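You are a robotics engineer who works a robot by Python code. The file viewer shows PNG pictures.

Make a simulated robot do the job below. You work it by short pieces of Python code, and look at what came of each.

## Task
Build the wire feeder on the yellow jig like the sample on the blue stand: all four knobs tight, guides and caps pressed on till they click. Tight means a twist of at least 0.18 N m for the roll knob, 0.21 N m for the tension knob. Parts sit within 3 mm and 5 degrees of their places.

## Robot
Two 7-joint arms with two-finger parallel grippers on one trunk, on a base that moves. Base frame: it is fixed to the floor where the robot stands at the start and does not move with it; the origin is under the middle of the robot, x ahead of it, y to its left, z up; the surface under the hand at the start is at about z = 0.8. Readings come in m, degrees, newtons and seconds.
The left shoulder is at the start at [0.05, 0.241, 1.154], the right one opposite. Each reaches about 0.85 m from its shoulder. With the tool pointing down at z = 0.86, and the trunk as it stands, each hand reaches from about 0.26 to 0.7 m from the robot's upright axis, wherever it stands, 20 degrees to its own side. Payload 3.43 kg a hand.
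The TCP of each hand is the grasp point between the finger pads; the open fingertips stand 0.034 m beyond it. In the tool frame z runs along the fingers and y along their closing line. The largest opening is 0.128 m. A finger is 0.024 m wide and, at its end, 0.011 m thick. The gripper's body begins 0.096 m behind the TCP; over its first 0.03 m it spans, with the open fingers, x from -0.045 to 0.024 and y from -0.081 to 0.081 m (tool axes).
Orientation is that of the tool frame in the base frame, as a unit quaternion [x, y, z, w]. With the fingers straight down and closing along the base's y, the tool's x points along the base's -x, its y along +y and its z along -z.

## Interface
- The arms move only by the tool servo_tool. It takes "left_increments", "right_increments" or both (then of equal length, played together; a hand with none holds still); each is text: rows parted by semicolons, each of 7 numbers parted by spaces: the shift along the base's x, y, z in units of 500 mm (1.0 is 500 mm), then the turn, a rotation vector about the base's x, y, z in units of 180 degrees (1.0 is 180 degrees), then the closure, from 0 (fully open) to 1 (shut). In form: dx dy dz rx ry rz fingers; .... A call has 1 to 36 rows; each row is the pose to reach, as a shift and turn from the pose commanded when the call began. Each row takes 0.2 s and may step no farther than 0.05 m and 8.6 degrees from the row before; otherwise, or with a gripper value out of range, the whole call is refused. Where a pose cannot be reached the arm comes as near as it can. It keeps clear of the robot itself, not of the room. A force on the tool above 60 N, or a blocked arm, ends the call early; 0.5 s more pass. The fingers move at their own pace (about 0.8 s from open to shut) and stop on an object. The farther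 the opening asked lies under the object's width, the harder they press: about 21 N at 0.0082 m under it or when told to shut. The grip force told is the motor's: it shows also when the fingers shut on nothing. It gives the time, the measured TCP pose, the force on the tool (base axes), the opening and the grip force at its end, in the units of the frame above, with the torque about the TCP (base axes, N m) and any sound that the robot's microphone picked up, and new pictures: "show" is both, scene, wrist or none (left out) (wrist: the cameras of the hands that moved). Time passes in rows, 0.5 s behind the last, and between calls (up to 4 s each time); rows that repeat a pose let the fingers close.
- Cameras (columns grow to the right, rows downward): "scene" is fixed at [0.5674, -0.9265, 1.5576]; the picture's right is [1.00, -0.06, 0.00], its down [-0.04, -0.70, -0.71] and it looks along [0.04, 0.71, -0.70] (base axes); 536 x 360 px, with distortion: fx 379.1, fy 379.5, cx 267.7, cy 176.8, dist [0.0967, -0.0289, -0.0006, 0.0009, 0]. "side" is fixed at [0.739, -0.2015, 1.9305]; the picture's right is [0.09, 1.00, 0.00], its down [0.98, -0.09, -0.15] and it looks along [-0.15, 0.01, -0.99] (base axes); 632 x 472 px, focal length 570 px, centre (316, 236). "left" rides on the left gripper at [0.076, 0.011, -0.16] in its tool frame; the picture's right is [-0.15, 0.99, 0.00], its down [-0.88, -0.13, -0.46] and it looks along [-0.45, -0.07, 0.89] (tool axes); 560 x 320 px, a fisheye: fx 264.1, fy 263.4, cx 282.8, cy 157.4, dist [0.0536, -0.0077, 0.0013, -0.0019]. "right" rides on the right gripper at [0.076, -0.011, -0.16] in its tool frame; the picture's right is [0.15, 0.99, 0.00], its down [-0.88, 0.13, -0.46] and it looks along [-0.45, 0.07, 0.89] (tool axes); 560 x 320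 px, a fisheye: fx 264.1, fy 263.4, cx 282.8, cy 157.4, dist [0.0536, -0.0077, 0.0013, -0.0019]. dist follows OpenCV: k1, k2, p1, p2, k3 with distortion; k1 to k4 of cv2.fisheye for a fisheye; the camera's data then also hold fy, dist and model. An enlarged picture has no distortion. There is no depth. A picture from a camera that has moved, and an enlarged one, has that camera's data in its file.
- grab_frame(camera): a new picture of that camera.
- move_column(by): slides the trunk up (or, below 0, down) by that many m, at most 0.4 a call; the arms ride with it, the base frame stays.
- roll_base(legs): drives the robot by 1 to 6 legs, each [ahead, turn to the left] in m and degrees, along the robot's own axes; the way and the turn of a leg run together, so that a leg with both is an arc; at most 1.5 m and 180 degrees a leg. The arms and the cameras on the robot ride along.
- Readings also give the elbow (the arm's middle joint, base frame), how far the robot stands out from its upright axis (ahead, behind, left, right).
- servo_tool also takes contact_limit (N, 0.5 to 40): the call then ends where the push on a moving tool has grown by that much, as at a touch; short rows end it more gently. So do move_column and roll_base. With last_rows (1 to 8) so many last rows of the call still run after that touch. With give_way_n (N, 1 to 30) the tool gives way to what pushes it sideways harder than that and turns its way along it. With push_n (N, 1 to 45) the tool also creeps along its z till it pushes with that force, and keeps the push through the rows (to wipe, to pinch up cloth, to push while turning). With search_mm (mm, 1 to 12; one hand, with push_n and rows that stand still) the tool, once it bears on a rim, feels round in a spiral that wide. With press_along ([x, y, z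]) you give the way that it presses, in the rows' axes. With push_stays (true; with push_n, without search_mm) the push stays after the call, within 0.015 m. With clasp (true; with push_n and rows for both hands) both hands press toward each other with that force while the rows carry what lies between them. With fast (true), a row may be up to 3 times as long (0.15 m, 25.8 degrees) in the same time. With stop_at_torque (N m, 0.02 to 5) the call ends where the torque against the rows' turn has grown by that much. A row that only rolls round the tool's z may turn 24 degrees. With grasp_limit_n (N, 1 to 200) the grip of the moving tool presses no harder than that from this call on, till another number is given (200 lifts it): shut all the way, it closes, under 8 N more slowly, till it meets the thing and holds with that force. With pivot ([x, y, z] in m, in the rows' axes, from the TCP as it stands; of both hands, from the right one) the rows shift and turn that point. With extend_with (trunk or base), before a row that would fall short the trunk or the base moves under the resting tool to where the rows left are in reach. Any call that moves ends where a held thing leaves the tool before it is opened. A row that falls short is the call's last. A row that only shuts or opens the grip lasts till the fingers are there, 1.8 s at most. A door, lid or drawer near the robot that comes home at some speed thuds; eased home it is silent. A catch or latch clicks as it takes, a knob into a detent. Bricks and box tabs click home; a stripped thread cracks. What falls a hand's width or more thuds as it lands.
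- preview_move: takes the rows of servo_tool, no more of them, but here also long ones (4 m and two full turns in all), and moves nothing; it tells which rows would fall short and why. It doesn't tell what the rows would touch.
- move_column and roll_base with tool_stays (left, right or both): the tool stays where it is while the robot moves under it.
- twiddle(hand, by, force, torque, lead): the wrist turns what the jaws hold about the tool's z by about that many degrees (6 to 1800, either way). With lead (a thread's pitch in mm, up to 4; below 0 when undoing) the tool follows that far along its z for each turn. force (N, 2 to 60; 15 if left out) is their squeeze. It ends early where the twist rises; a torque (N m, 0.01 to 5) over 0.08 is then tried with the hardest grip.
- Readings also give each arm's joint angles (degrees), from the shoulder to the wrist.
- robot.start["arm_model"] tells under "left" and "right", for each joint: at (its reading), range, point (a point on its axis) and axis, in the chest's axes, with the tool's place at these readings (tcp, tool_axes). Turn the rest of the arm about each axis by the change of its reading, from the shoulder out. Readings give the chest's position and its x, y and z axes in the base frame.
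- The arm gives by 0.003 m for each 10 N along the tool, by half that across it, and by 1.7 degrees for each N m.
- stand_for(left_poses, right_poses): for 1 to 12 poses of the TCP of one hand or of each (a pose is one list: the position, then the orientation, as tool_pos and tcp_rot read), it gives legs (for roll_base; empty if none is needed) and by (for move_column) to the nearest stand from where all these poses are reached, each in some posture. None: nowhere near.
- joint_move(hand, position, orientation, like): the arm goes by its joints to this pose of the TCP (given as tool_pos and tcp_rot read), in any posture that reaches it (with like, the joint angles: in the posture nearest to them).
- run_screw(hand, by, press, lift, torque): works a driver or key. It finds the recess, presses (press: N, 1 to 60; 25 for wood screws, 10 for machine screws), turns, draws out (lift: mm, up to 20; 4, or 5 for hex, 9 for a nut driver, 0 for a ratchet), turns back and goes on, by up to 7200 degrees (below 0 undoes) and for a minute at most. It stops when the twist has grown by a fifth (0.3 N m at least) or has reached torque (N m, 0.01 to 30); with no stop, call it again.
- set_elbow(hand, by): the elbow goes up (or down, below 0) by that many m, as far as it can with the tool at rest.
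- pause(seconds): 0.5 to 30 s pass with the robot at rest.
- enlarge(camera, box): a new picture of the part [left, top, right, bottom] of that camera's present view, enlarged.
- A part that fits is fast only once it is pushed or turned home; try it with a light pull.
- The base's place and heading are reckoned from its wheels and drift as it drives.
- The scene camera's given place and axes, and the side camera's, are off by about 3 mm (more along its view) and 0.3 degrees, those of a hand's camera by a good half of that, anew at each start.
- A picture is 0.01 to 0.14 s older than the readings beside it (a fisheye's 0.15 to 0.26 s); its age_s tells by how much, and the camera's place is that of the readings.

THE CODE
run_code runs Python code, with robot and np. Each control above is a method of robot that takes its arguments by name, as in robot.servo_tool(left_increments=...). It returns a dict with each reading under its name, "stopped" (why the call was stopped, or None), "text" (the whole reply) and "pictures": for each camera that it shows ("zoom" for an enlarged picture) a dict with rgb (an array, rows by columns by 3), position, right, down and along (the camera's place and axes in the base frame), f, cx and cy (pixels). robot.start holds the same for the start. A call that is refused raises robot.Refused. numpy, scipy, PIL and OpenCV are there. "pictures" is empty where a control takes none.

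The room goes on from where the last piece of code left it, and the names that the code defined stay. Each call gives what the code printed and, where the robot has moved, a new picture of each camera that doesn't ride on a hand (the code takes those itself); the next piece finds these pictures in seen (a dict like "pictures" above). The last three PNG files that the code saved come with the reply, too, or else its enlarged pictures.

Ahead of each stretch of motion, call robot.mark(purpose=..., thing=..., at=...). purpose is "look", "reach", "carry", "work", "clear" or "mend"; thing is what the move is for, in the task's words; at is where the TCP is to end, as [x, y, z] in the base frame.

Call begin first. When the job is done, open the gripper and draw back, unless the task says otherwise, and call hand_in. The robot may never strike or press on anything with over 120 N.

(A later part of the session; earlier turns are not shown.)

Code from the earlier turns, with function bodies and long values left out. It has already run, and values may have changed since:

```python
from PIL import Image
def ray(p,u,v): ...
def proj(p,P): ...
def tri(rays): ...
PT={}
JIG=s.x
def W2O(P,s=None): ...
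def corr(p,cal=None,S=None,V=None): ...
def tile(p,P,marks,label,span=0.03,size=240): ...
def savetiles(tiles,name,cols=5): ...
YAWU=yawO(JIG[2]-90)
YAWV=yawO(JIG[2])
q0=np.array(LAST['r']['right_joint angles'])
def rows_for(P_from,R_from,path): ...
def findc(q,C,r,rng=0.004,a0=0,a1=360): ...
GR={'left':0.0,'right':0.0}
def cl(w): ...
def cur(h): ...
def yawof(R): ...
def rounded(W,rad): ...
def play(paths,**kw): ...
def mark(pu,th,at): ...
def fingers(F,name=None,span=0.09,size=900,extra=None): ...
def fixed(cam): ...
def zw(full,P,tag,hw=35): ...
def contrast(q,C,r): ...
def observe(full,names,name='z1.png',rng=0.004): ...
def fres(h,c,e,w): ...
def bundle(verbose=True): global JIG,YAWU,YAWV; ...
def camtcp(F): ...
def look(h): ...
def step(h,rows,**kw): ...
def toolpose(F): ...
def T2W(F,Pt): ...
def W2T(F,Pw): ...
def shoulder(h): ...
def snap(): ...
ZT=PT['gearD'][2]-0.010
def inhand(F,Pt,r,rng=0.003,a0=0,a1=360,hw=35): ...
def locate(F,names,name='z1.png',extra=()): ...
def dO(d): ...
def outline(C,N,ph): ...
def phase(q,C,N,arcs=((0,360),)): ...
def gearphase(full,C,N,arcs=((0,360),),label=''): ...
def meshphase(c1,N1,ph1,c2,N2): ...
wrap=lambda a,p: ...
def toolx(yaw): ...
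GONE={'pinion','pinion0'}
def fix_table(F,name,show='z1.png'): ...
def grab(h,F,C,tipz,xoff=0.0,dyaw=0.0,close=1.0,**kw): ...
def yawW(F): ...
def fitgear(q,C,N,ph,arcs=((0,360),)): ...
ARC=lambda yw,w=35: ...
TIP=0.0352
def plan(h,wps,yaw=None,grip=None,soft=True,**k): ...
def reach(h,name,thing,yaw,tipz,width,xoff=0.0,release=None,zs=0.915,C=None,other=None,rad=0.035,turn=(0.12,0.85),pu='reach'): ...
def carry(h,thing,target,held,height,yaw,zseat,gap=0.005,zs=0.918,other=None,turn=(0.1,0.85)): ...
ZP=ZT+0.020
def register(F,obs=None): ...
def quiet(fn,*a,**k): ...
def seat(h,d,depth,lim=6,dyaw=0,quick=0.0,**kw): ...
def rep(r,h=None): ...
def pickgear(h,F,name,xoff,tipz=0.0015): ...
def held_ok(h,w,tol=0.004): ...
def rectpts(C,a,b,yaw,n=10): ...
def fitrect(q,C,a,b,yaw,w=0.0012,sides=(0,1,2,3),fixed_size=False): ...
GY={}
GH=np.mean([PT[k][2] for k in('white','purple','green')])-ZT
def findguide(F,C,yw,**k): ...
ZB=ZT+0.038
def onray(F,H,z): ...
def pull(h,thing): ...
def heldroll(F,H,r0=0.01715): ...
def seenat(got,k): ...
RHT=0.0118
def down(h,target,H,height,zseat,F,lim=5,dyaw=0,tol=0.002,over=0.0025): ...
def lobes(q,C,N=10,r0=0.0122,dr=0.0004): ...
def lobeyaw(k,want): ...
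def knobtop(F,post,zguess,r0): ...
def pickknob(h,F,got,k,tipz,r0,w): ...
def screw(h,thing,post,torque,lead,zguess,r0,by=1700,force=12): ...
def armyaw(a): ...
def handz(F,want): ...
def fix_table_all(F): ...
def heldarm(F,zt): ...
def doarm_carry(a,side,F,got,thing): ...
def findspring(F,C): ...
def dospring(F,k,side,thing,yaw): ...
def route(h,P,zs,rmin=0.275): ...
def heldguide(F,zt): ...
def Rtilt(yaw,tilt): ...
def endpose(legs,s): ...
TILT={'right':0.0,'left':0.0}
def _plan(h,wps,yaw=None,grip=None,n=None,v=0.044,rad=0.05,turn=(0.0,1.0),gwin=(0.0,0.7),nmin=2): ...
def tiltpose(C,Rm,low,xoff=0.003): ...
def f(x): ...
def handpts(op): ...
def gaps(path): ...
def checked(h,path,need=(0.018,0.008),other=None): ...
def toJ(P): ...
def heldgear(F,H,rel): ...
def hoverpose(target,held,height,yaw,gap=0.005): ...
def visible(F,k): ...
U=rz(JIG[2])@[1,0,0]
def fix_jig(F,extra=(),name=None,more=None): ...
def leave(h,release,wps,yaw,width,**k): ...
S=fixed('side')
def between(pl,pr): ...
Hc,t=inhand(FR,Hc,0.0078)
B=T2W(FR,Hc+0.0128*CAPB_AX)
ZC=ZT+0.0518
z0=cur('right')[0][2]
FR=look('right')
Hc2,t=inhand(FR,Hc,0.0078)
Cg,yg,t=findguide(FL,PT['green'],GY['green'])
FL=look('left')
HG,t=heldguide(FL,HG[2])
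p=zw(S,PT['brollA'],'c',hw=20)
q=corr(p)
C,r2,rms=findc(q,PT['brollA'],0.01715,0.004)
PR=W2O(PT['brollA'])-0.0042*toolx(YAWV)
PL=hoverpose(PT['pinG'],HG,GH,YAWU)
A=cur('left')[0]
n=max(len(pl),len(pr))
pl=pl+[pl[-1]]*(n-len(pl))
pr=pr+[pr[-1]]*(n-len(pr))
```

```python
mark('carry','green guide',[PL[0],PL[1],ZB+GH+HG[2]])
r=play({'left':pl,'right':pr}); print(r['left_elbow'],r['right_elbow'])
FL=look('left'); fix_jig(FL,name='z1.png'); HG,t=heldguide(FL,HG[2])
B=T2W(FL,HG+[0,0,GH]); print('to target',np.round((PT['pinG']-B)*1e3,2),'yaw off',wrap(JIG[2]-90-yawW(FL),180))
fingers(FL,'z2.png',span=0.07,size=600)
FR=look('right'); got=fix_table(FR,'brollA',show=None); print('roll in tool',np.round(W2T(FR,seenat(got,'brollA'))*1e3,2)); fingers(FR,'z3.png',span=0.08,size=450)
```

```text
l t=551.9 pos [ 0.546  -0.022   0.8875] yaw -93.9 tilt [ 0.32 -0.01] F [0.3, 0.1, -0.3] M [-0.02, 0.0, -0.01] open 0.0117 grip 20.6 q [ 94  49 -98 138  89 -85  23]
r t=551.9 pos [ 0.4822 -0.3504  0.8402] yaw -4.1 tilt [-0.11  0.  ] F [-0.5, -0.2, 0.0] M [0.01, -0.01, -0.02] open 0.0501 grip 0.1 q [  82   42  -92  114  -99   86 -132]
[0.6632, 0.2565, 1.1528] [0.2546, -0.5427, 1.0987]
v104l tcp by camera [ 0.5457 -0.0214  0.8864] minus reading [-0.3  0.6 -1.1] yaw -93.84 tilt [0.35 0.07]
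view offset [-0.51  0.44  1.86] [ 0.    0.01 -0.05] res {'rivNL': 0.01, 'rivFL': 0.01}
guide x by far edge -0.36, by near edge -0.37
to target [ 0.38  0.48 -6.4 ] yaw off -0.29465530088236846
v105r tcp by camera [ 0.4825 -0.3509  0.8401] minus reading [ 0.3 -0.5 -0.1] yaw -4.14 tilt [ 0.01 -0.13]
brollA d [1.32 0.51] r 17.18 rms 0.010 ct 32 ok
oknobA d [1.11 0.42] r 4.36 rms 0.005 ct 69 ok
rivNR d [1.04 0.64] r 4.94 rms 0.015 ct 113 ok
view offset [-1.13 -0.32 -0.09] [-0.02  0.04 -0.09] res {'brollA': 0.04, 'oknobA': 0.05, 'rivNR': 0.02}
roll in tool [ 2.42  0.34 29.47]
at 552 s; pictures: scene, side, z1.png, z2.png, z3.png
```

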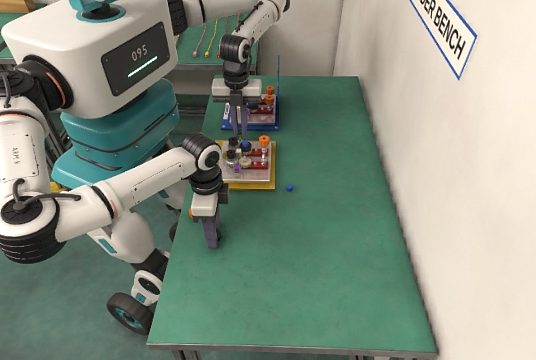

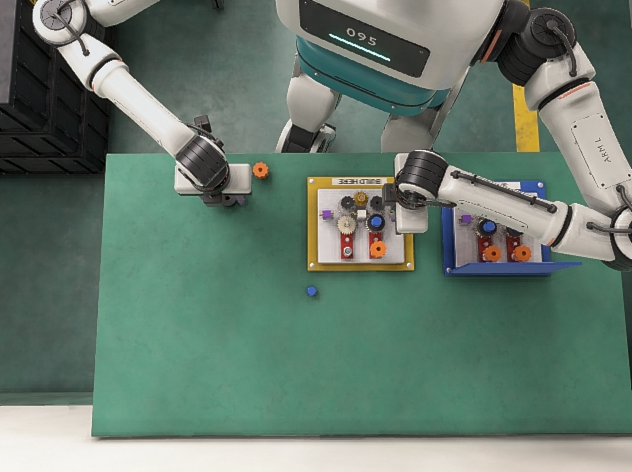

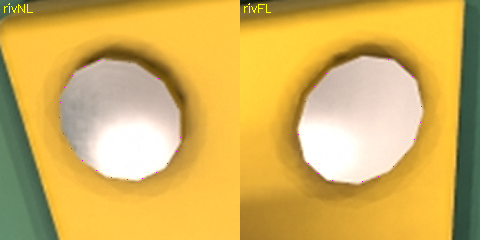

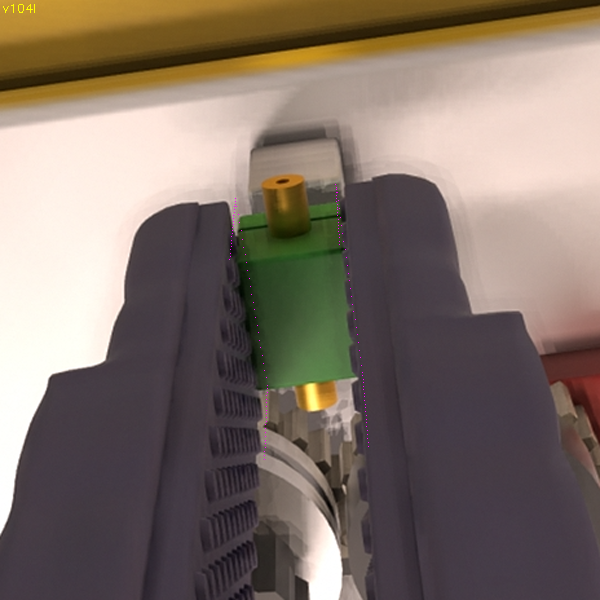

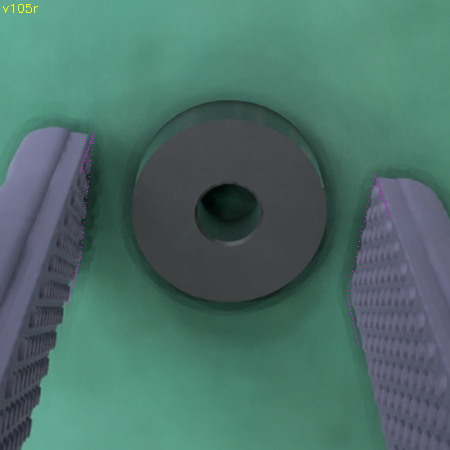

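```python
mark('work','green guide',cur('left')[0]-[0,0,B[2]-ZB])
r=seat('left',dO(PT['pinG']-B),B[2]-ZB+0.003,lim=6,dyaw=wrap(JIG[2]-90-yawW(FL),180))
snap='snap' in r['text']
FL=look('left'); fix_jig(FL); HG2,t=heldguide(FL,HG[2])
print('underside from its seat',np.round((T2W(FL,HG2+[0,0,GH])-[PT['pinG'][0],PT['pinG'][1],ZB])*1e3,2),snap)
fingers(FL,'z2.png',span=0.06,size=600)
```

```text
l t=553.3 pos [ 0.5467 -0.021   0.8786] yaw -94.5 tilt [0.25 0.23] F [0.6, -1.2, -2.3] M [0.05, 0.08, -0.03] open 0.0117 grip 21.3 q [ 93  49 -98 137  87 -85  22]
  | heard: snap
  | stopped in row 4 (left hand): the force on the tool changed by as much as was asked; the commanded pose now lies on the row's line, as far along as the tool got
sank 8.9 of 13.3 mm
v106l tcp by camera [ 0.5453 -0.0215  0.8773] minus reading [-1.4 -0.5 -1.3] yaw -94.28 tilt [0.13 0.14]
view offset [0.49 0.91 0.79] [ 0.01 -0.02 -0.13] res {'rivNL': 0.01, 'rivFL': 0.01}
guide x by far edge -0.36, by near edge -0.38
underside from its seat [0.08 0.01 0.09] True
at 553 s; pictures: scene, side, z2.png
```

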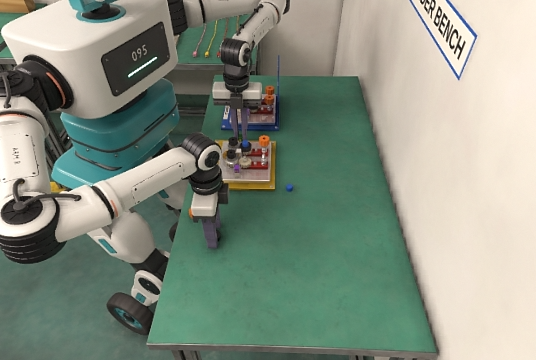

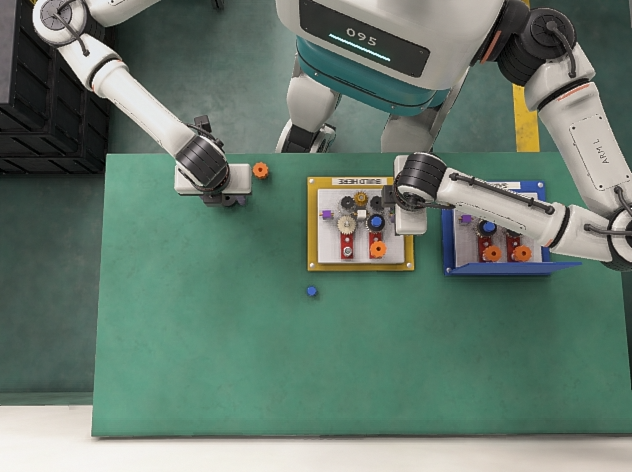

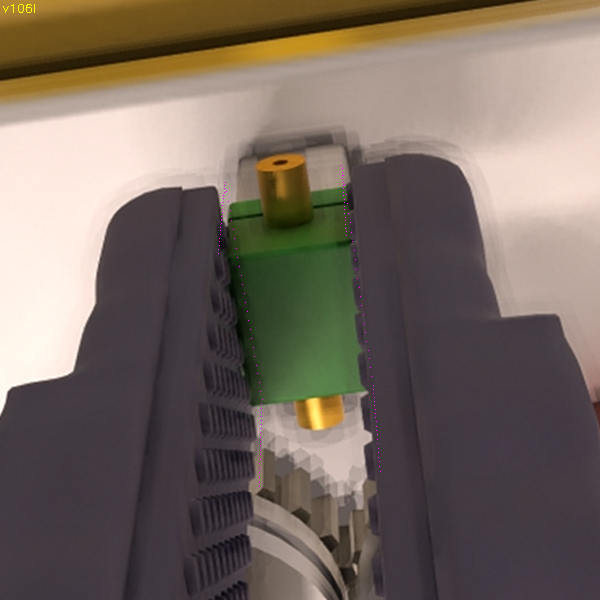

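```python
z0=cur('left')[0][2]
r=pull('left','green guide'); print('rose %.2f'%((cur('left')[0][2]-z0)*1e3))
FL=look('left'); fix_jig(FL); HG2,t=heldguide(FL,HG[2])
print('underside from its seat',np.round((T2W(FL,HG2+[0,0,GH])-[PT['pinG'][0],PT['pinG'][1],ZB])*1e3,2))
mark('reach','pressure roll',cur('right')[0]-[0,0,0.004])
FR=look('right'); got=quiet(fix_table,FR,'brollA',show=None)
HELD=grab('right',FR,seenat(got,'brollA'),0.0022,xoff=0.0042); GONE.add('brollA'); held_ok('right',0.033)
FR=look('right'); HELD,t=heldroll(FR,HELD); Image.fromarray(t).save('z1.png'); print(HELD)
```

```text
l t=554.6 pos [ 0.5467 -0.021   0.8786] yaw -94.5 tilt [0.25 0.23] F [0.0, -0.8, -0.1] M [0.02, 0.01, 0.03] open 0.0117 grip 20.4 q [ 93  49 -98 137  87 -85  22]
  | stopped in row 4 (left hand): the force on the tool changed by as much as was asked; the commanded pose now lies on the row's line, as far along as the tool got
rose 0.00
v107l tcp by camera [ 0.5453 -0.0216  0.8773] minus reading [-1.4 -0.6 -1.3] yaw -94.28 tilt [0.14 0.14]
view offset [0.53 0.98 0.78] [ 0.02 -0.02 -0.13] res {'rivNL': 0.01, 'rivFL': 0.01}
guide x by far edge -0.36, by near edge -0.38
underside from its seat [0.15 0.   0.07]
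v108r tcp by camera [ 0.4826 -0.3509  0.84  ] minus reading [ 0.3 -0.5 -0.2] yaw -4.13 tilt [ 0.01 -0.13]
last step [ 1.75  0.11 -3.81]
r t=555.5 pos [ 0.485  -0.352   0.8357] yaw -4.1 tilt [-0.11  0.  ] F [0.0, -0.1, 0.2] M [-0.02, 0.03, -0.01] open 0.0327 grip 20.6 q [  81   42  -92  113  -99   86 -133]
v109r tcp by camera [ 0.483  -0.3524  0.8355] minus reading [-2.  -0.4 -0.2] yaw -4.14 tilt [-0.06 -0.08]
roll in hand [ 3.89  0.06 25.76] by size [ 4.07  0.03 25.3 ] rms 0.015
[0.0041 0.     0.0253]
at 556 s; pictures: scene, side, z1.png
```

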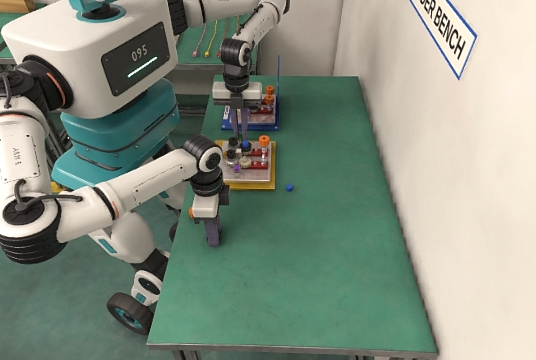

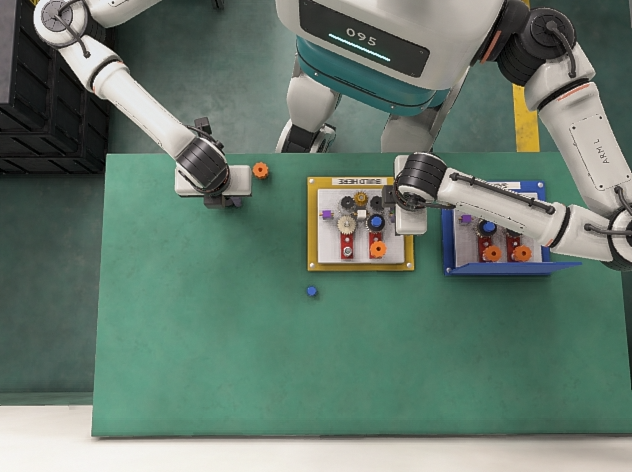

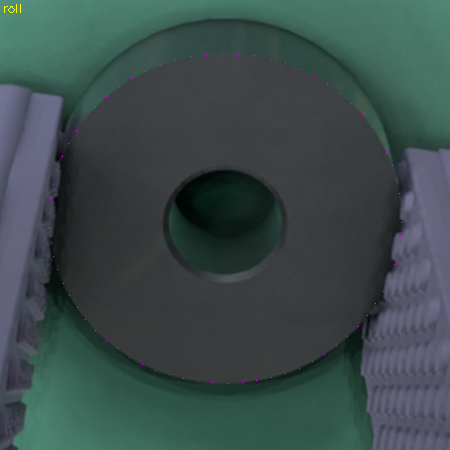

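```python
A=cur('left')[0]
pl=leave('left',0.021,[[A[0],A[1],0.955],[0.68,0.02,1.03],[0.76,0.17,1.06]],None,0.128,rad=0.04,gwin=(0.3,0.9))
PR=hoverpose(PT['axleR'],HELD,RHT,YAWV)
pr=plan('right',route('right',PR,0.93),YAWV,rad=0.035)
n=max(len(pl),len(pr)); print(len(pl),len(pr),PR); pl=pl+[pl[-1]]*(n-len(pl)); pr=pr+[pr[-1]]*(n-len(pr))
bt=between(pl,pr); print(bt); g1,g2=gaps(pl),gaps(pr); print(g1,g2)
pv=robot.preview_move(left_increments=rows_for(*cur('left'),pl),right_increments=rows_for(*cur('right'),pr))['text']; print(pv)
assert bt.min()>0.08 and g1[0]>0.03 and g1[1]>0.05 and pv.startswith('every')
mark('carry','pressure roll',[PR[0],PR[1],ZP+0.020+HELD[2]+RHT])
r=play({'left':pl,'right':pr}); print(r['left_elbow'],r['right_elbow'])
MORE=()
F=look('right'); fix_jig(F); HELD,t=heldroll(F,HELD); Image.fromarray(t).save('z1.png')
print('to target',np.round((PT['axleR']-T2W(F,HELD+[0,0,RHT]))*1e3,2))
fingers(F,'z2.png',span=0.09,size=700)
```

```text
17 15 [ 0.5613 -0.119   0.9011]
[0.209 0.209 0.209 0.205 0.174 0.148 0.126 0.117 0.121 0.136 0.159 0.191 0.213 0.226 0.23  0.231 0.231]
(np.float64(0.0446), np.float64(0.1372)) (np.float64(0.1406), np.float64(0.3551))
every row is in reach
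l t=559.1 pos [0.7596 0.1711 1.0603] yaw -94.8 tilt [0.08 0.08] F [-0.3, -0.3, 0.1] M [0.01, 0.01, 0.0] open 0.1281 grip 0.1 q [ 109   76  -83  100   99 -114  -40]
r t=559.1 pos [ 0.5598 -0.1178  0.9023] yaw -4.1 tilt [-0.11  0.  ] F [0.1, 0.2, -0.8] M [0.0, 0.03, 0.0] open 0.0326 grip 21.1 q [  89   -2  -89   93  -91   91 -110]
  | heard: pop
[0.5845, 0.3808, 1.1686] [0.4201, -0.3816, 1.1321]
v110r tcp by camera [ 0.5597 -0.1184  0.9017] minus reading [-0.1 -0.6 -0.6] yaw -4.06 tilt [ 0.05 -0.1 ]
view offset [-0.86 -0.22  0.1 ] [ 0.05  0.01 -0.15] res {'studR': 0.01, 'rivNL': 0.04, 'kR': 0.01, 'kL': 0.05}
roll in hand [ 4.05  0.04 25.3 ] by size [ 4.04  0.04 25.34] rms 0.018
to target [ 2.4  -0.38 -5.61]
at 559 s; pictures: scene, side, z1.png, z2.png
```

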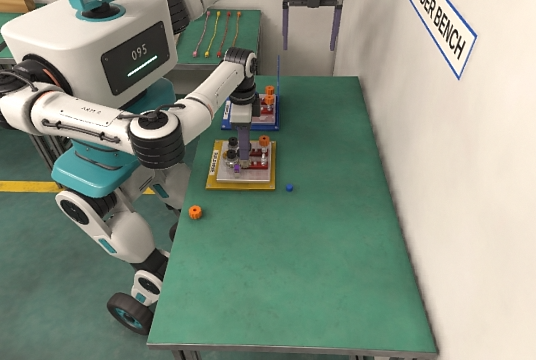

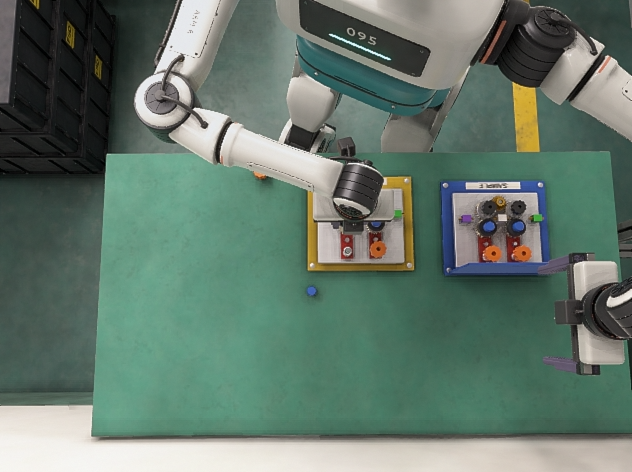

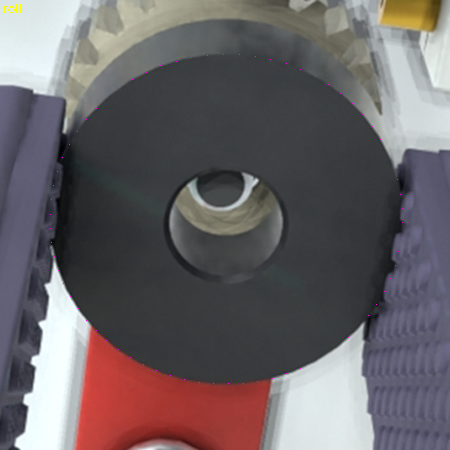

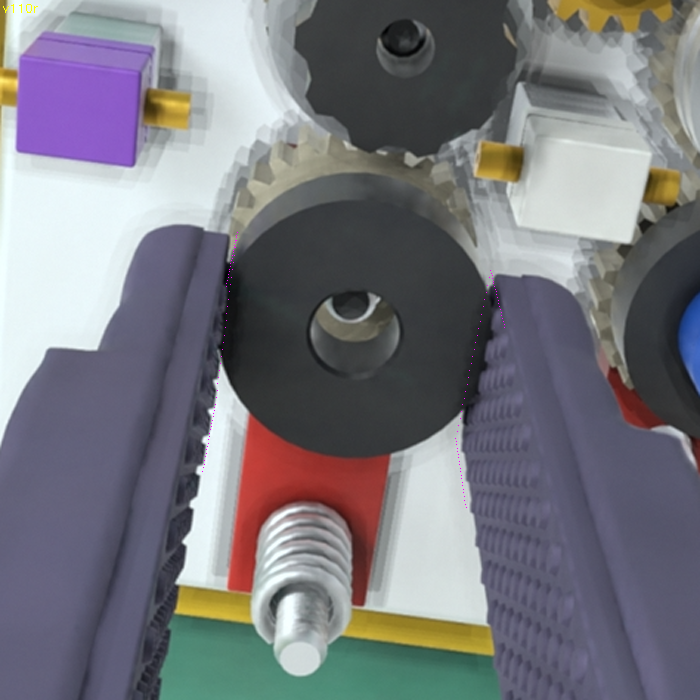

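```python
SC=fixed('scene')
G0=np.array([PT['pinG'][0],PT['pinG'][1],ZB+GH])
tl=[]
for cam,FF,hw in (('side',S,14),('scene',SC,12),('right',F,35)):
    p=zw(FF,G0,'gg',hw=hw); q=corr(p)
    m=np.vstack([proj(q,rectpts(G0,0.016,0.013,JIG[2]+90)),proj(q,rectpts(G0-[0,0,GH],0.016,0.013,JIG[2]+90))])
    tl.append(tile(p,G0,m,cam,span=0.05,size=520))
savetiles(tl,'z1.png',3)
tl=[]
for k in ('s_green',):
  for cam,FF,hw in (('side',S,14),('scene',SC,12)):
    p=zw(FF,PT[k],'gg',hw=hw); tl.append(tile(p,PT[k],[],cam+k,span=0.05,size=520))
savetiles(tl,'z2.png',3)
```

```text
at 559 s; pictures: z1.png, z2.png
```

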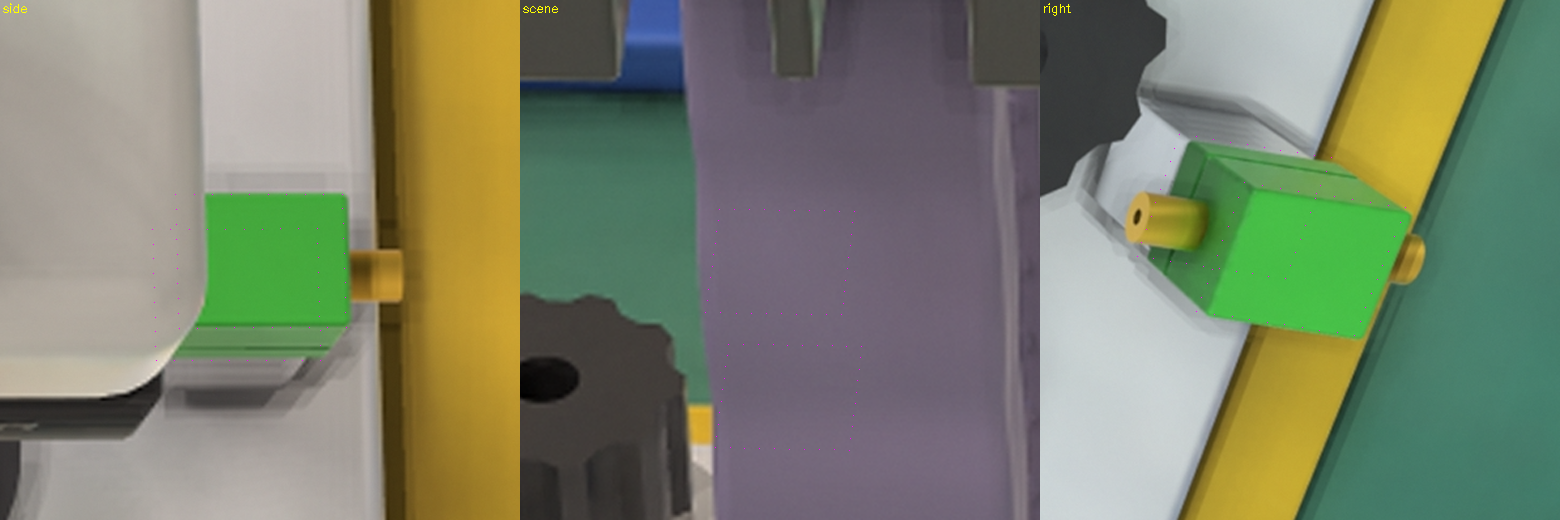

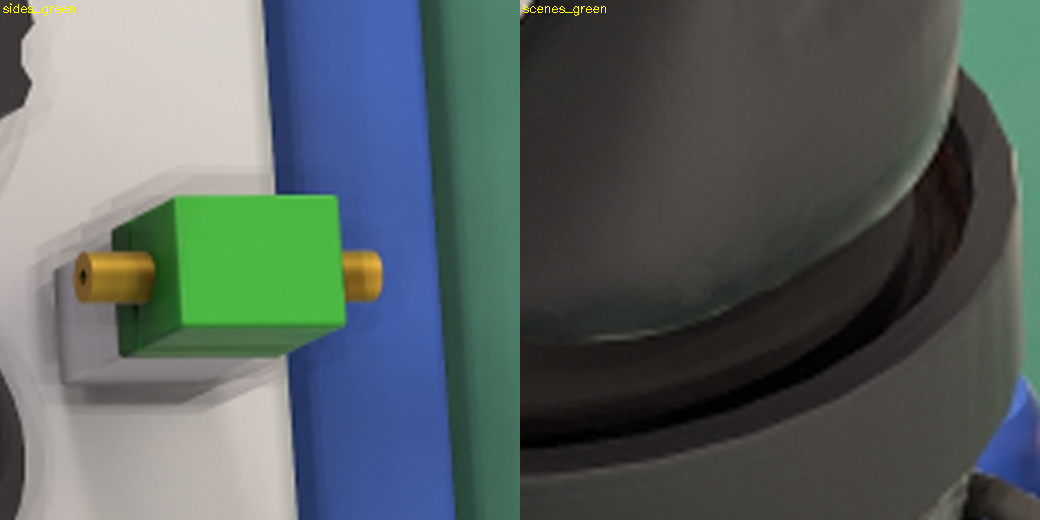

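```python
p=zw(F,G0,'gg2',hw=35); q=corr(p); Ca,a_,b_,yw_,rms=fitrect(q,G0,0.016,0.013,JIG[2]+90,w=0.002); Ca,a_,b_,yw_,rms=fitrect(q,Ca,0.016,0.013,yw_,w=0.0006)
print('right cam: d',np.round((Ca-G0)*1e3,2),a_,b_,yw_-JIG[2]-90,rms)
F,ok=down('right',PT['axleR']+0.0003*U,HELD,RHT,ZP+0.020,F,lim=6)
print(ok); fingers(F,'z2.png',span=0.08,size=700)
```

```text
right cam: d [0.42 1.   0.  ] 0.015834470078617553 0.01303116326013533 -0.16748766478433197 0.011597762200602796
r t=561.4 pos [ 0.5628 -0.118   0.8754] yaw -4.1 tilt [-0.11  0.  ] F [-0.5, -0.2, -0.5] M [0.01, 0.03, -0.04] open 0.0326 grip 21.0 q [  87   -2  -92   92  -93   89 -111]
  | stopped in row 7 (right hand): the force on the tool changed by as much as was asked; the commanded pose now lies on the row's line, as far along as the tool got
sank 26.9 of 28.3 mm
v111r tcp by camera [ 0.5631 -0.119   0.8758] minus reading [ 0.3 -1.   0.4] yaw -4.14 tilt [0.01 0.04]
view offset [-1.16  0.34 -0.31] [-0.04 -0.01 -0.06] res {'pivotR': 0.04, 'rivNL': 0.01, 'kR': 0.05, 'kL': 0.02}
underside from its seat [ 0.43  0.25 -0.47]
True
at 561 s; pictures: scene, side, z2.png
```

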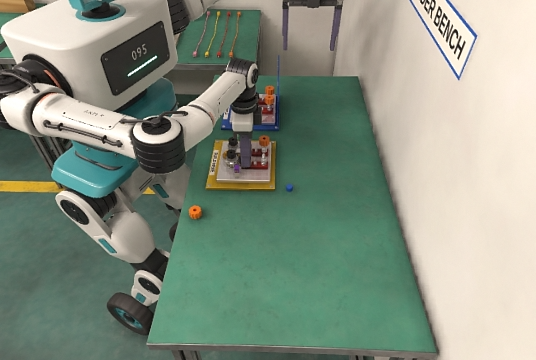

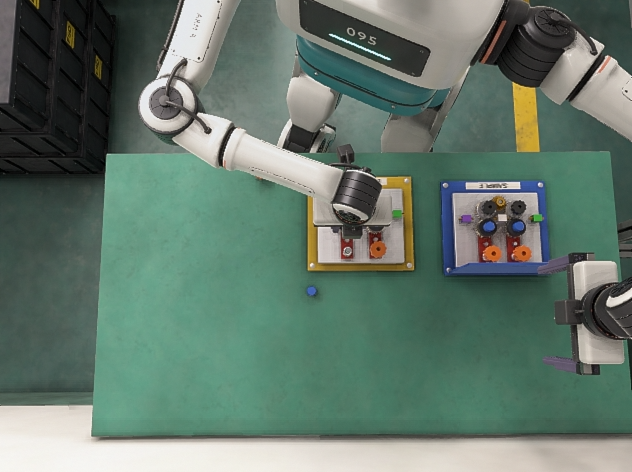

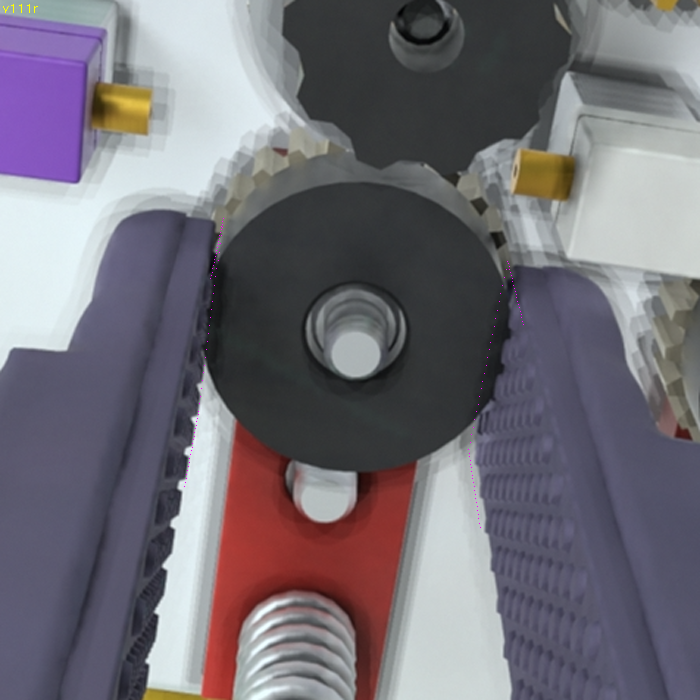

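```python
p=zw(F,PT['axleR'],'ax',hw=25); q=corr(p); C,r2,rms=findc(q,PT['axleR'],0.00255,0.002); print('axleR d',np.round((C-PT['axleR'])*1e3,2),r2,rms)
p=zw(S,PT['capA'],'c',hw=14); q=corr(p); C,r2,rms=findc(q,PT['capA'],0.0078,0.004); print('capA by side',np.round((C-PT['capA'])*1e3,2),r2,rms)
PR=W2O(PT['capA'])-0.003*toolx(YAWV); PR[2]=ZT+0.007+TIP
A=cur('right')[0]
pr=leave('right',0.041,[[A[0],A[1],0.925],[PR[0],PR[1],0.92],PR],YAWV,0.034,rad=0.03,gwin=(0.4,0.7))
PL=W2O(G0+[0.0002,0.0005,0]); PL[2]=ZB+0.010+TIP
g0=GR['left']
pl=[(cur('left')[0],cur('left')[1],g0)]+plan('left',[[0.68,0.02,1.02],[PL[0],PL[1],0.95],PL],YAWU,cl(0.030),rad=0.04,gwin=(0.0,0.5))
n=max(len(pl),len(pr)); print(len(pl),len(pr),PR,PL); pl=pl+[pl[-1]]*(n-len(pl)); pr=pr+[pr[-1]]*(n-len(pr))
bt=between(pl,pr); print(bt); g1,g2=gaps(pl),gaps(pr); print(g1,g2)
pv=robot.preview_move(left_increments=rows_for(*cur('left'),pl),right_increments=rows_for(*cur('right'),pr))['text']; print(pv)
print(np.round([np.r_[a[0],b[0]] for a,b in zip(pl,pr)],3))
```

```text
axleR d [-0.25  0.13  0.  ] 0.002599923789374917 0.008045286813545063
capA by side [0.18 0.27 0.  ] 0.007764915816850591 0.009797732009332573
17 14 [ 0.6818 -0.1967  0.841 ] [ 0.5459 -0.0203  0.882 ]
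[0.236 0.229 0.211 0.179 0.147 0.115 0.096 0.087 0.086 0.087 0.082 0.076 0.075 0.076 0.075 0.075 0.075]
(np.float64(0.0394), np.float64(0.1378)) (np.float64(0.1342), np.float64(0.2292))
every row is in reach
[[ 0.759  0.171  1.06   0.563 -0.118  0.875]
 [ 0.756  0.165  1.059  0.563 -0.118  0.881]
 [ 0.749  0.152  1.055  0.563 -0.118  0.896]
 [ 0.738  0.131  1.049  0.568 -0.122  0.918]
 [ 0.723  0.101  1.042  0.594 -0.139  0.924]
 [ 0.704  0.066  1.032  0.626 -0.16   0.922]
 [ 0.683  0.032  1.021  0.659 -0.182  0.921]
 [ 0.651  0.012  1.005  0.68  -0.196  0.903]
 [ 0.616  0.001  0.987  0.682 -0.197  0.877]
 [ 0.581 -0.01   0.968  0.682 -0.197  0.858]
 [ 0.555 -0.018  0.946  0.682 -0.197  0.846]
 [ 0.546 -0.02   0.92   0.682 -0.197  0.843]
 [ 0.546 -0.02   0.9    0.682 -0.197  0.841]
 [ 0.546 -0.02   0.887  0.682 -0.197  0.841]
 [ 0.546 -0.02   0.884  0.682 -0.197  0.841]
 [ 0.546 -0.02   0.882  0.682 -0.197  0.841]
 [ 0.546 -0.02   0.882  0.682 -0.197  0.841]]
at 561 s; pictures: scene, side, 1101_zoom.png, 1102_zoom.png
```

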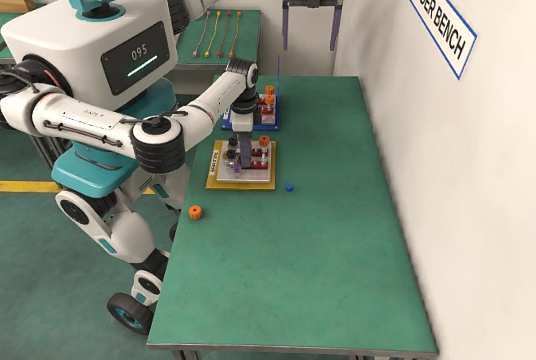

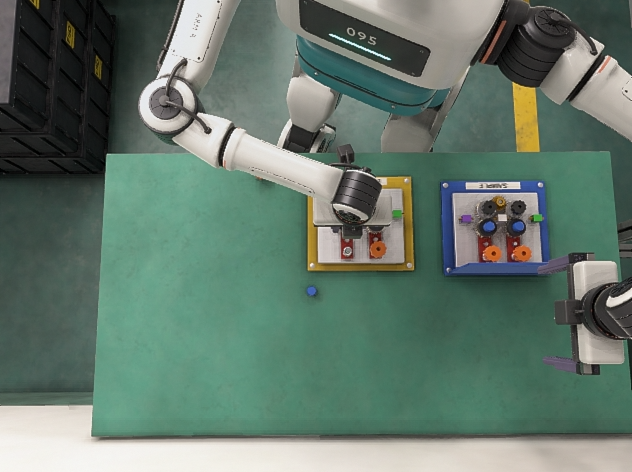

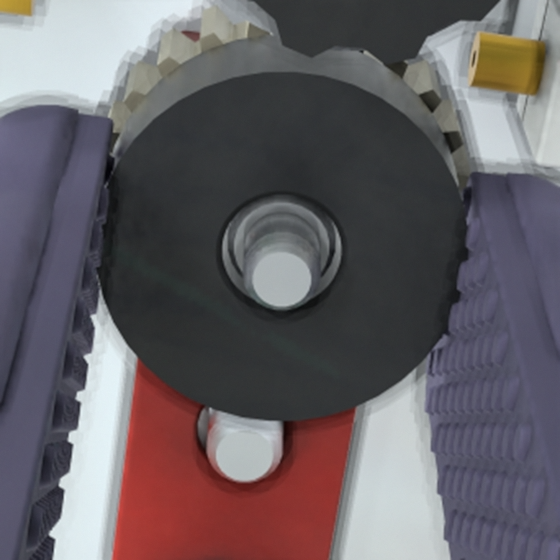

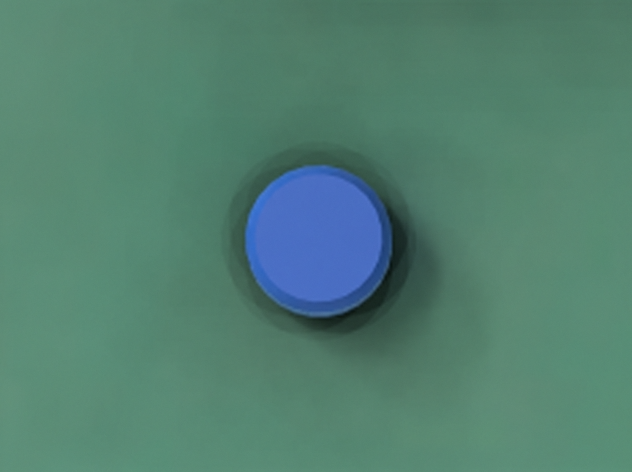

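```python
PT['axleR']=PT['axleR']+np.array([-0.00015,0.0001,0])
pl=[pl[0]]*2+pl; pr=pr+[pr[-1]]*2; print(between(pl,pr).min())
mark('mend','green guide',PL)
r=play({'left':pl,'right':pr}); print(r['left_elbow'],r['right_elbow'])
FL=look('left'); fix_jig(FL); Cg,yg,t=findguide(FL,G0,JIG[2]+90); Image.fromarray(t).save('z1.png'); fingers(FL,'z2.png',span=0.06,size=600)
FR=look('right'); got=fix_table(FR,'capA',show=None); print('cap in tool',np.round(W2T(FR,seenat(got,'capA'))*1e3,2)); fingers(FR,'z3.png',span=0.06,size=450)
```

```text
0.075
l t=565.6 pos [ 0.5446 -0.0208  0.8827] yaw -94.0 tilt [-0.17 -0.16] F [-0.8, 0.6, 0.2] M [-0.01, -0.02, 0.01] open 0.0297 grip 0.1 q [ 91  50 -95 138  87 -86  23]
r t=565.6 pos [ 0.6816 -0.1978  0.8413] yaw -4.1 tilt [ 0.22 -0.12] F [0.2, -0.4, 0.3] M [-0.02, -0.04, 0.01] open 0.0336 grip 0.1 q [  84   -7  -93   58  -94   85 -140]
[0.6642, 0.256, 1.1375] [0.426, -0.3528, 1.1032]
v112l tcp by camera [ 0.5456 -0.0207  0.8823] minus reading [ 1.   0.1 -0.4] yaw -93.83 tilt [-0.09 -0.1 ]
view offset [-0.69  0.27  0.52] [ 0.    0.01 -0.1 ] res {'rivNL': 0.01, 'rivFL': 0.01}
guide d [-0.07 -0.56  0.  ] 15.38 x 12.97 yaw 85.1 rms 0.004 in tool [-0.83  1.02 29.39]
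v113r tcp by camera [ 0.6817 -0.1973  0.841 ] minus reading [ 0.1  0.5 -0.3] yaw -4.15 tilt [ 0.34 -0.1 ]
capA d [1.14 0.36] r 7.94 rms 0.038 ct 71 ok
rivFL d [ 0.65 -0.31] r 4.92 rms 0.015 ct 76 ok
rivFR d [1.01 0.23] r 4.91 rms 0.029 ct 202 ok
view offset [-1.03 -0.48  0.25] [ 0.08  0.03 -0.1 ] res {'capA': 0.11, 'rivFL': 0.02, 'rivFR': 0.07}
cap in tool [ 1.95  1.09 29.25]
at 566 s; pictures: scene, side, z1.png, z2.png, z3.png
```

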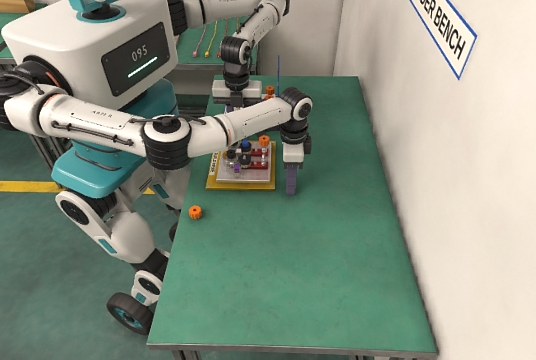

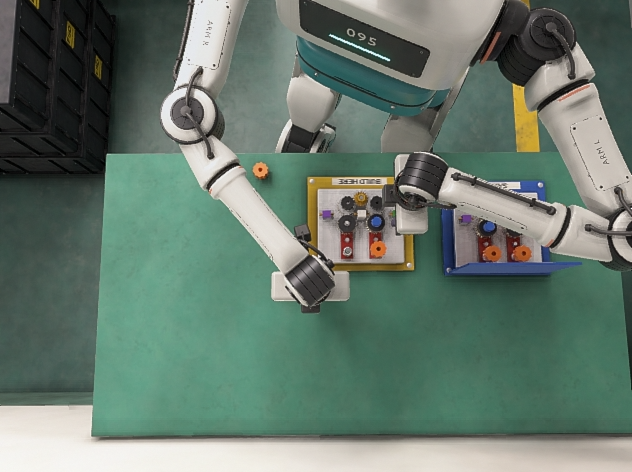

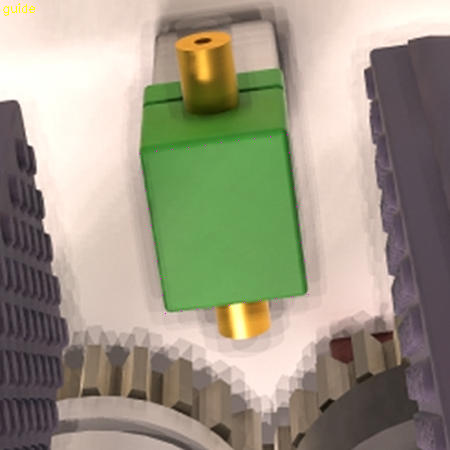

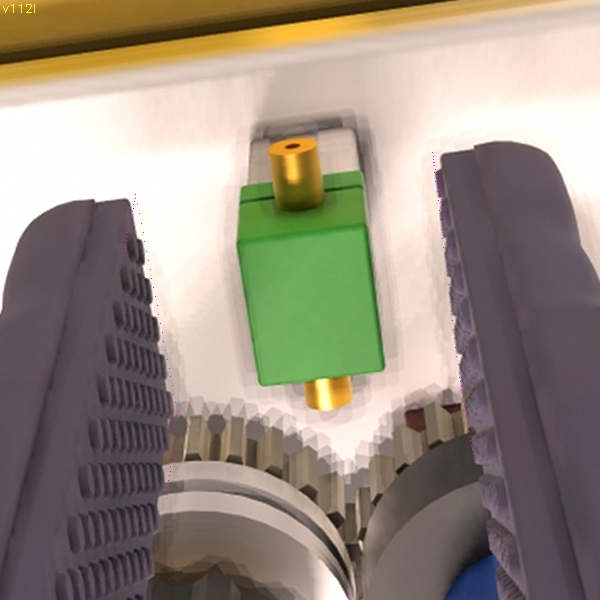

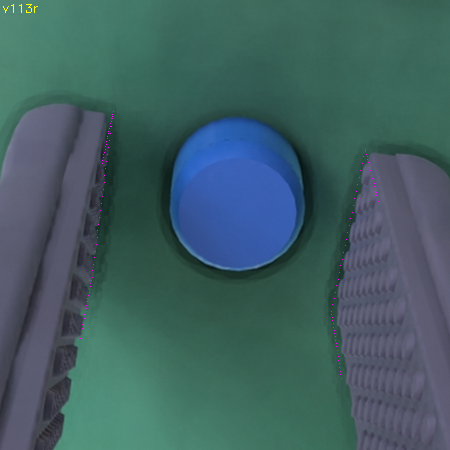

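```python
Pt,e=tri([ray(corr(FL),*proj(corr(FL),Cg)),ray(q0:=corr(F),*proj(q0,G0))]) if False else (None,None)
Cg2=G0+[0,0,0.0013]
P,R=toolpose(FL); d=Cg2-P; d[2]=Cg2[2]+0.0246-P[2]; print('last step',np.round(d*1e3,2)); d=dO(d); dy=wrap(JIG[2]-90-yawW(FL),180)
mark('mend','green guide',cur('left')[0]+d)
r=step('left',[(d[0],d[1],d[2],dy,None),(d[0],d[1],d[2],dy,1.0)]); held_ok('left',0.0126)
z0=cur('left')[0][2]
r=step('left',[(0,0,z,0,None) for z in (0.001,0.003,0.006,0.008)],contact_limit=3.0); print('rose %.1f'%((cur('left')[0][2]-z0)*1e3))
FL=look('left'); fix_jig(FL); HG,t=heldguide(FL,0.0246); Image.fromarray(t).save('z1.png')
B=T2W(FL,HG+[0,0,GH]); print('to target',np.round((PT['pinG']-B)*1e3,2),'yaw off',wrap(JIG[2]-90-yawW(FL),180))
```

```text
last step [ 0.96 -0.4  -3.49]
l t=566.5 pos [ 0.5454 -0.022   0.8796] yaw -94.5 tilt [-0.08 -0.08] F [-0.3, 0.2, 0.5] M [-0.03, 0.03, -0.01] open 0.012 grip 20.7 q [ 91  50 -96 137  87 -86  22]
l t=567.8 pos [ 0.5456 -0.0209  0.887 ] yaw -94.5 tilt [-0.08 -0.08] F [0.0, 0.5, -0.5] M [0.02, -0.02, -0.02] open 0.012 grip 20.9 q [ 91  50 -95 137  88 -87  22]
rose 7.4
v114l tcp by camera [ 0.5465 -0.0213  0.8862] minus reading [ 0.9 -0.4 -0.8] yaw -94.37 tilt [-0.12 -0.16]
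view offset [-0.34  0.07 -0.41] [ 0.    0.01 -0.04] res {'rivNL': 0.0, 'rivFL': 0.0}
guide x by far edge -0.16, by near edge -0.16
to target [-0.27  0.7  -3.92] yaw off 0.22733005410897533
at 568 s; pictures: scene, side, z1.png
```

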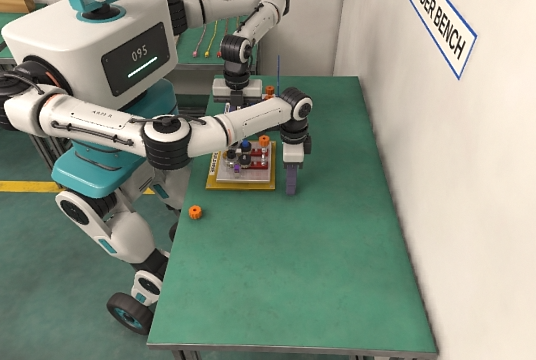

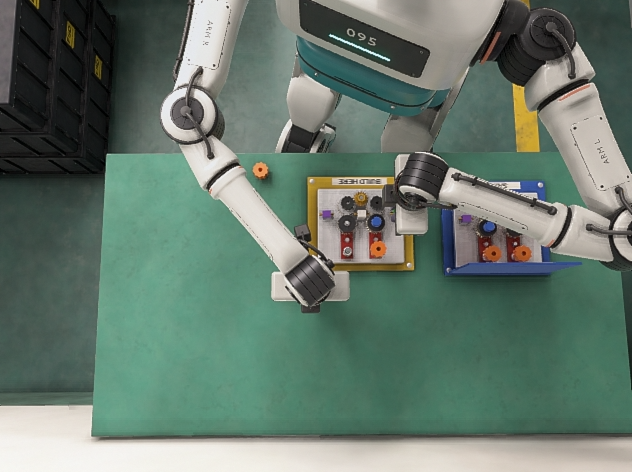

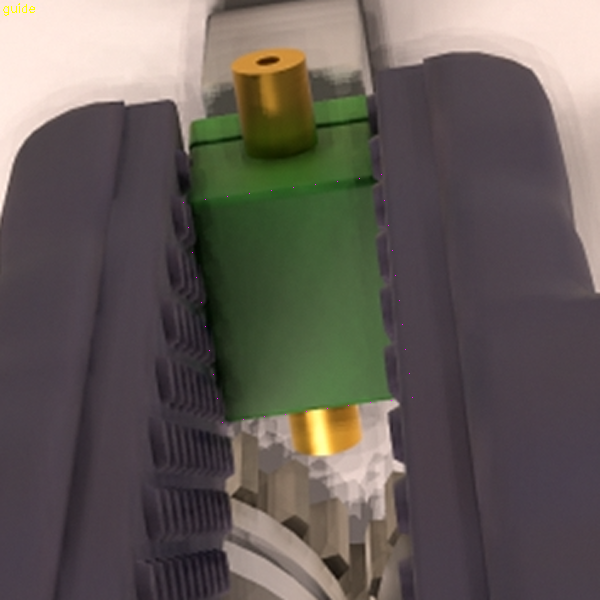

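```python
mark('mend','green guide',cur('left')[0]-[0,0,B[2]-ZB])
r=seat('left',dO(PT['pinG']-B)*0.7,B[2]-ZB+0.004,lim=6)
snap='snap' in r['text']
if snap:
    z0=cur('left')[0][2]; r=pull('left','green guide'); print('rose %.2f'%((cur('left')[0][2]-z0)*1e3))
FL=look('left'); fix_jig(FL); HG2,t=heldguide(FL,HG[2])
print('underside from its seat',np.round((T2W(FL,HG2+[0,0,GH])-[PT['pinG'][0],PT['pinG'][1],ZB])*1e3,2),snap)
fingers(FL,'z2.png',span=0.06,size=600)
```

```text
l t=569.3 pos [ 0.5458 -0.0203  0.8776] yaw -94.5 tilt [ 0.08 -0.08] F [-1.0, 0.2, -1.8] M [-0.05, -0.07, 0.02] open 0.0119 grip 20.7 q [ 90  50 -96 137  86 -86  22]
  | heard: snap
  | stopped in row 4 (left hand): the force on the tool changed by as much as was asked; the commanded pose now lies on the row's line, as far along as the tool got
sank 9.4 of 11.8 mm
l t=570.3 pos [ 0.5458 -0.0203  0.8776] yaw -94.5 tilt [ 0.08 -0.08] F [-1.1, 0.5, 0.9] M [0.01, -0.02, 0.0] open 0.0119 grip 21.1 q [ 90  50 -96 137  85 -86  22]
  | stopped in row 2 (left hand): the force on the tool changed by as much as was asked; the commanded pose now lies on the row's line, as far along as the tool got
rose 0.00
v115l tcp by camera [ 0.5465 -0.0214  0.8778] minus reading [ 0.7 -1.1  0.2] yaw -94.34 tilt [ 0.04 -0.18]
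view offset [-0.57  0.5  -0.32] [ 0.01  0.01 -0.09] res {'rivNL': 0.01, 'rivFL': 0.01}
guide x by far edge -0.17, by near edge -0.16
underside from its seat [ 0.06 -0.31 -0.5 ] True
at 570 s; pictures: scene, side, z2.png
```

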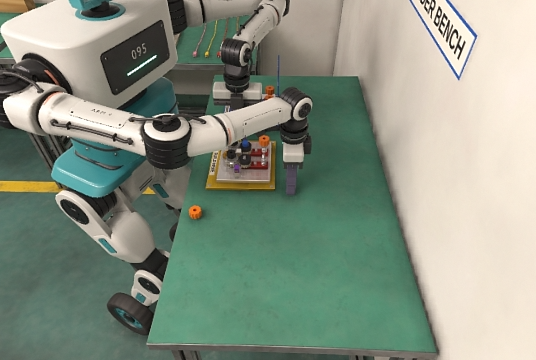

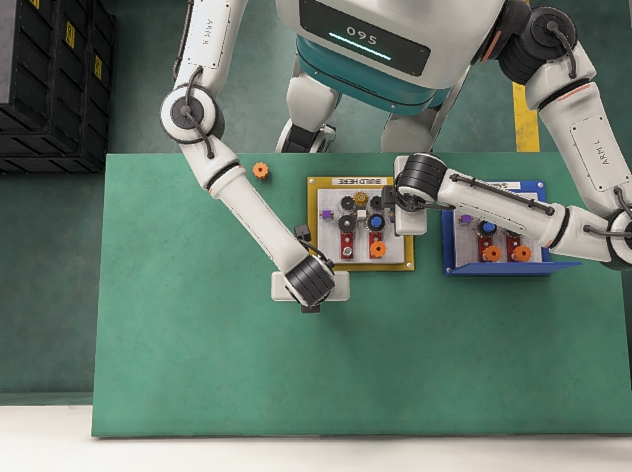

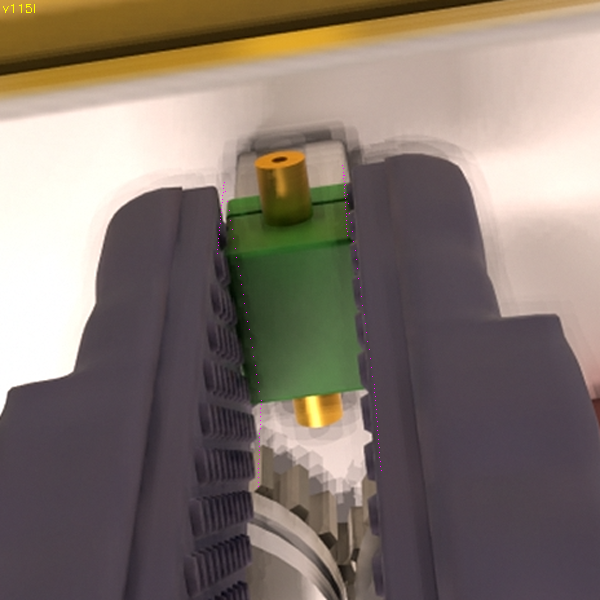

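```python
mark('clear','green guide',cur('left')[0])
r=step('left',[(0,0,0,0,cl(0.026))]); assert r['left_opening']>0.023
mark('reach','cap',cur('right')[0]-[0,0,0.004])
FR=look('right'); got=quiet(fix_table,FR,'capA',show=None)
HC=grab('right',FR,seenat(got,'capA'),0.003,xoff=0.003); GONE.add('capA'); held_ok('right',0.0169)
FR=look('right'); print(HC); zc=handz(FR,ZT+0.003+TIP); HC[2]=zc-(ZT+0.0129); HC,t=inhand(FR,HC,0.0078); Image.fromarray(t).save('z1.png')
```

```text
l t=570.9 pos [ 0.546  -0.02    0.8781] yaw -94.5 tilt [ 0.08 -0.08] F [-0.6, -0.4, 1.0] M [-0.01, 0.0, -0.02] open 0.0258 grip 0.1 q [ 90  50 -96 137  85 -86  22]
v116r tcp by camera [ 0.6817 -0.1972  0.8409] minus reading [ 0.1  0.6 -0.3] yaw -4.15 tilt [ 0.33 -0.1 ]
last step [ 1.3   1.01 -4.05]
r t=571.7 pos [ 0.683  -0.1964  0.8362] yaw -4.1 tilt [ 0.23 -0.01] F [0.3, 0.6, -0.5] M [0.0, -0.03, -0.01] open 0.0166 grip 20.8 q [  83   -7  -93   57  -94   84 -140]
v117r tcp by camera [ 0.6817 -0.1971  0.8379] minus reading [-1.3 -0.7  1.7] yaw -4.25 tilt [ 0.27 -0.02]
[0.003  0.     0.0251]
hand z 0.8370 (readings 0.8369) from ['rivFL', 'rivFR']
held at [ 2.58 -0.12 25.23] r 8.00 rms 0.044 ct 70
at 572 s; pictures: scene, side, z1.png
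```

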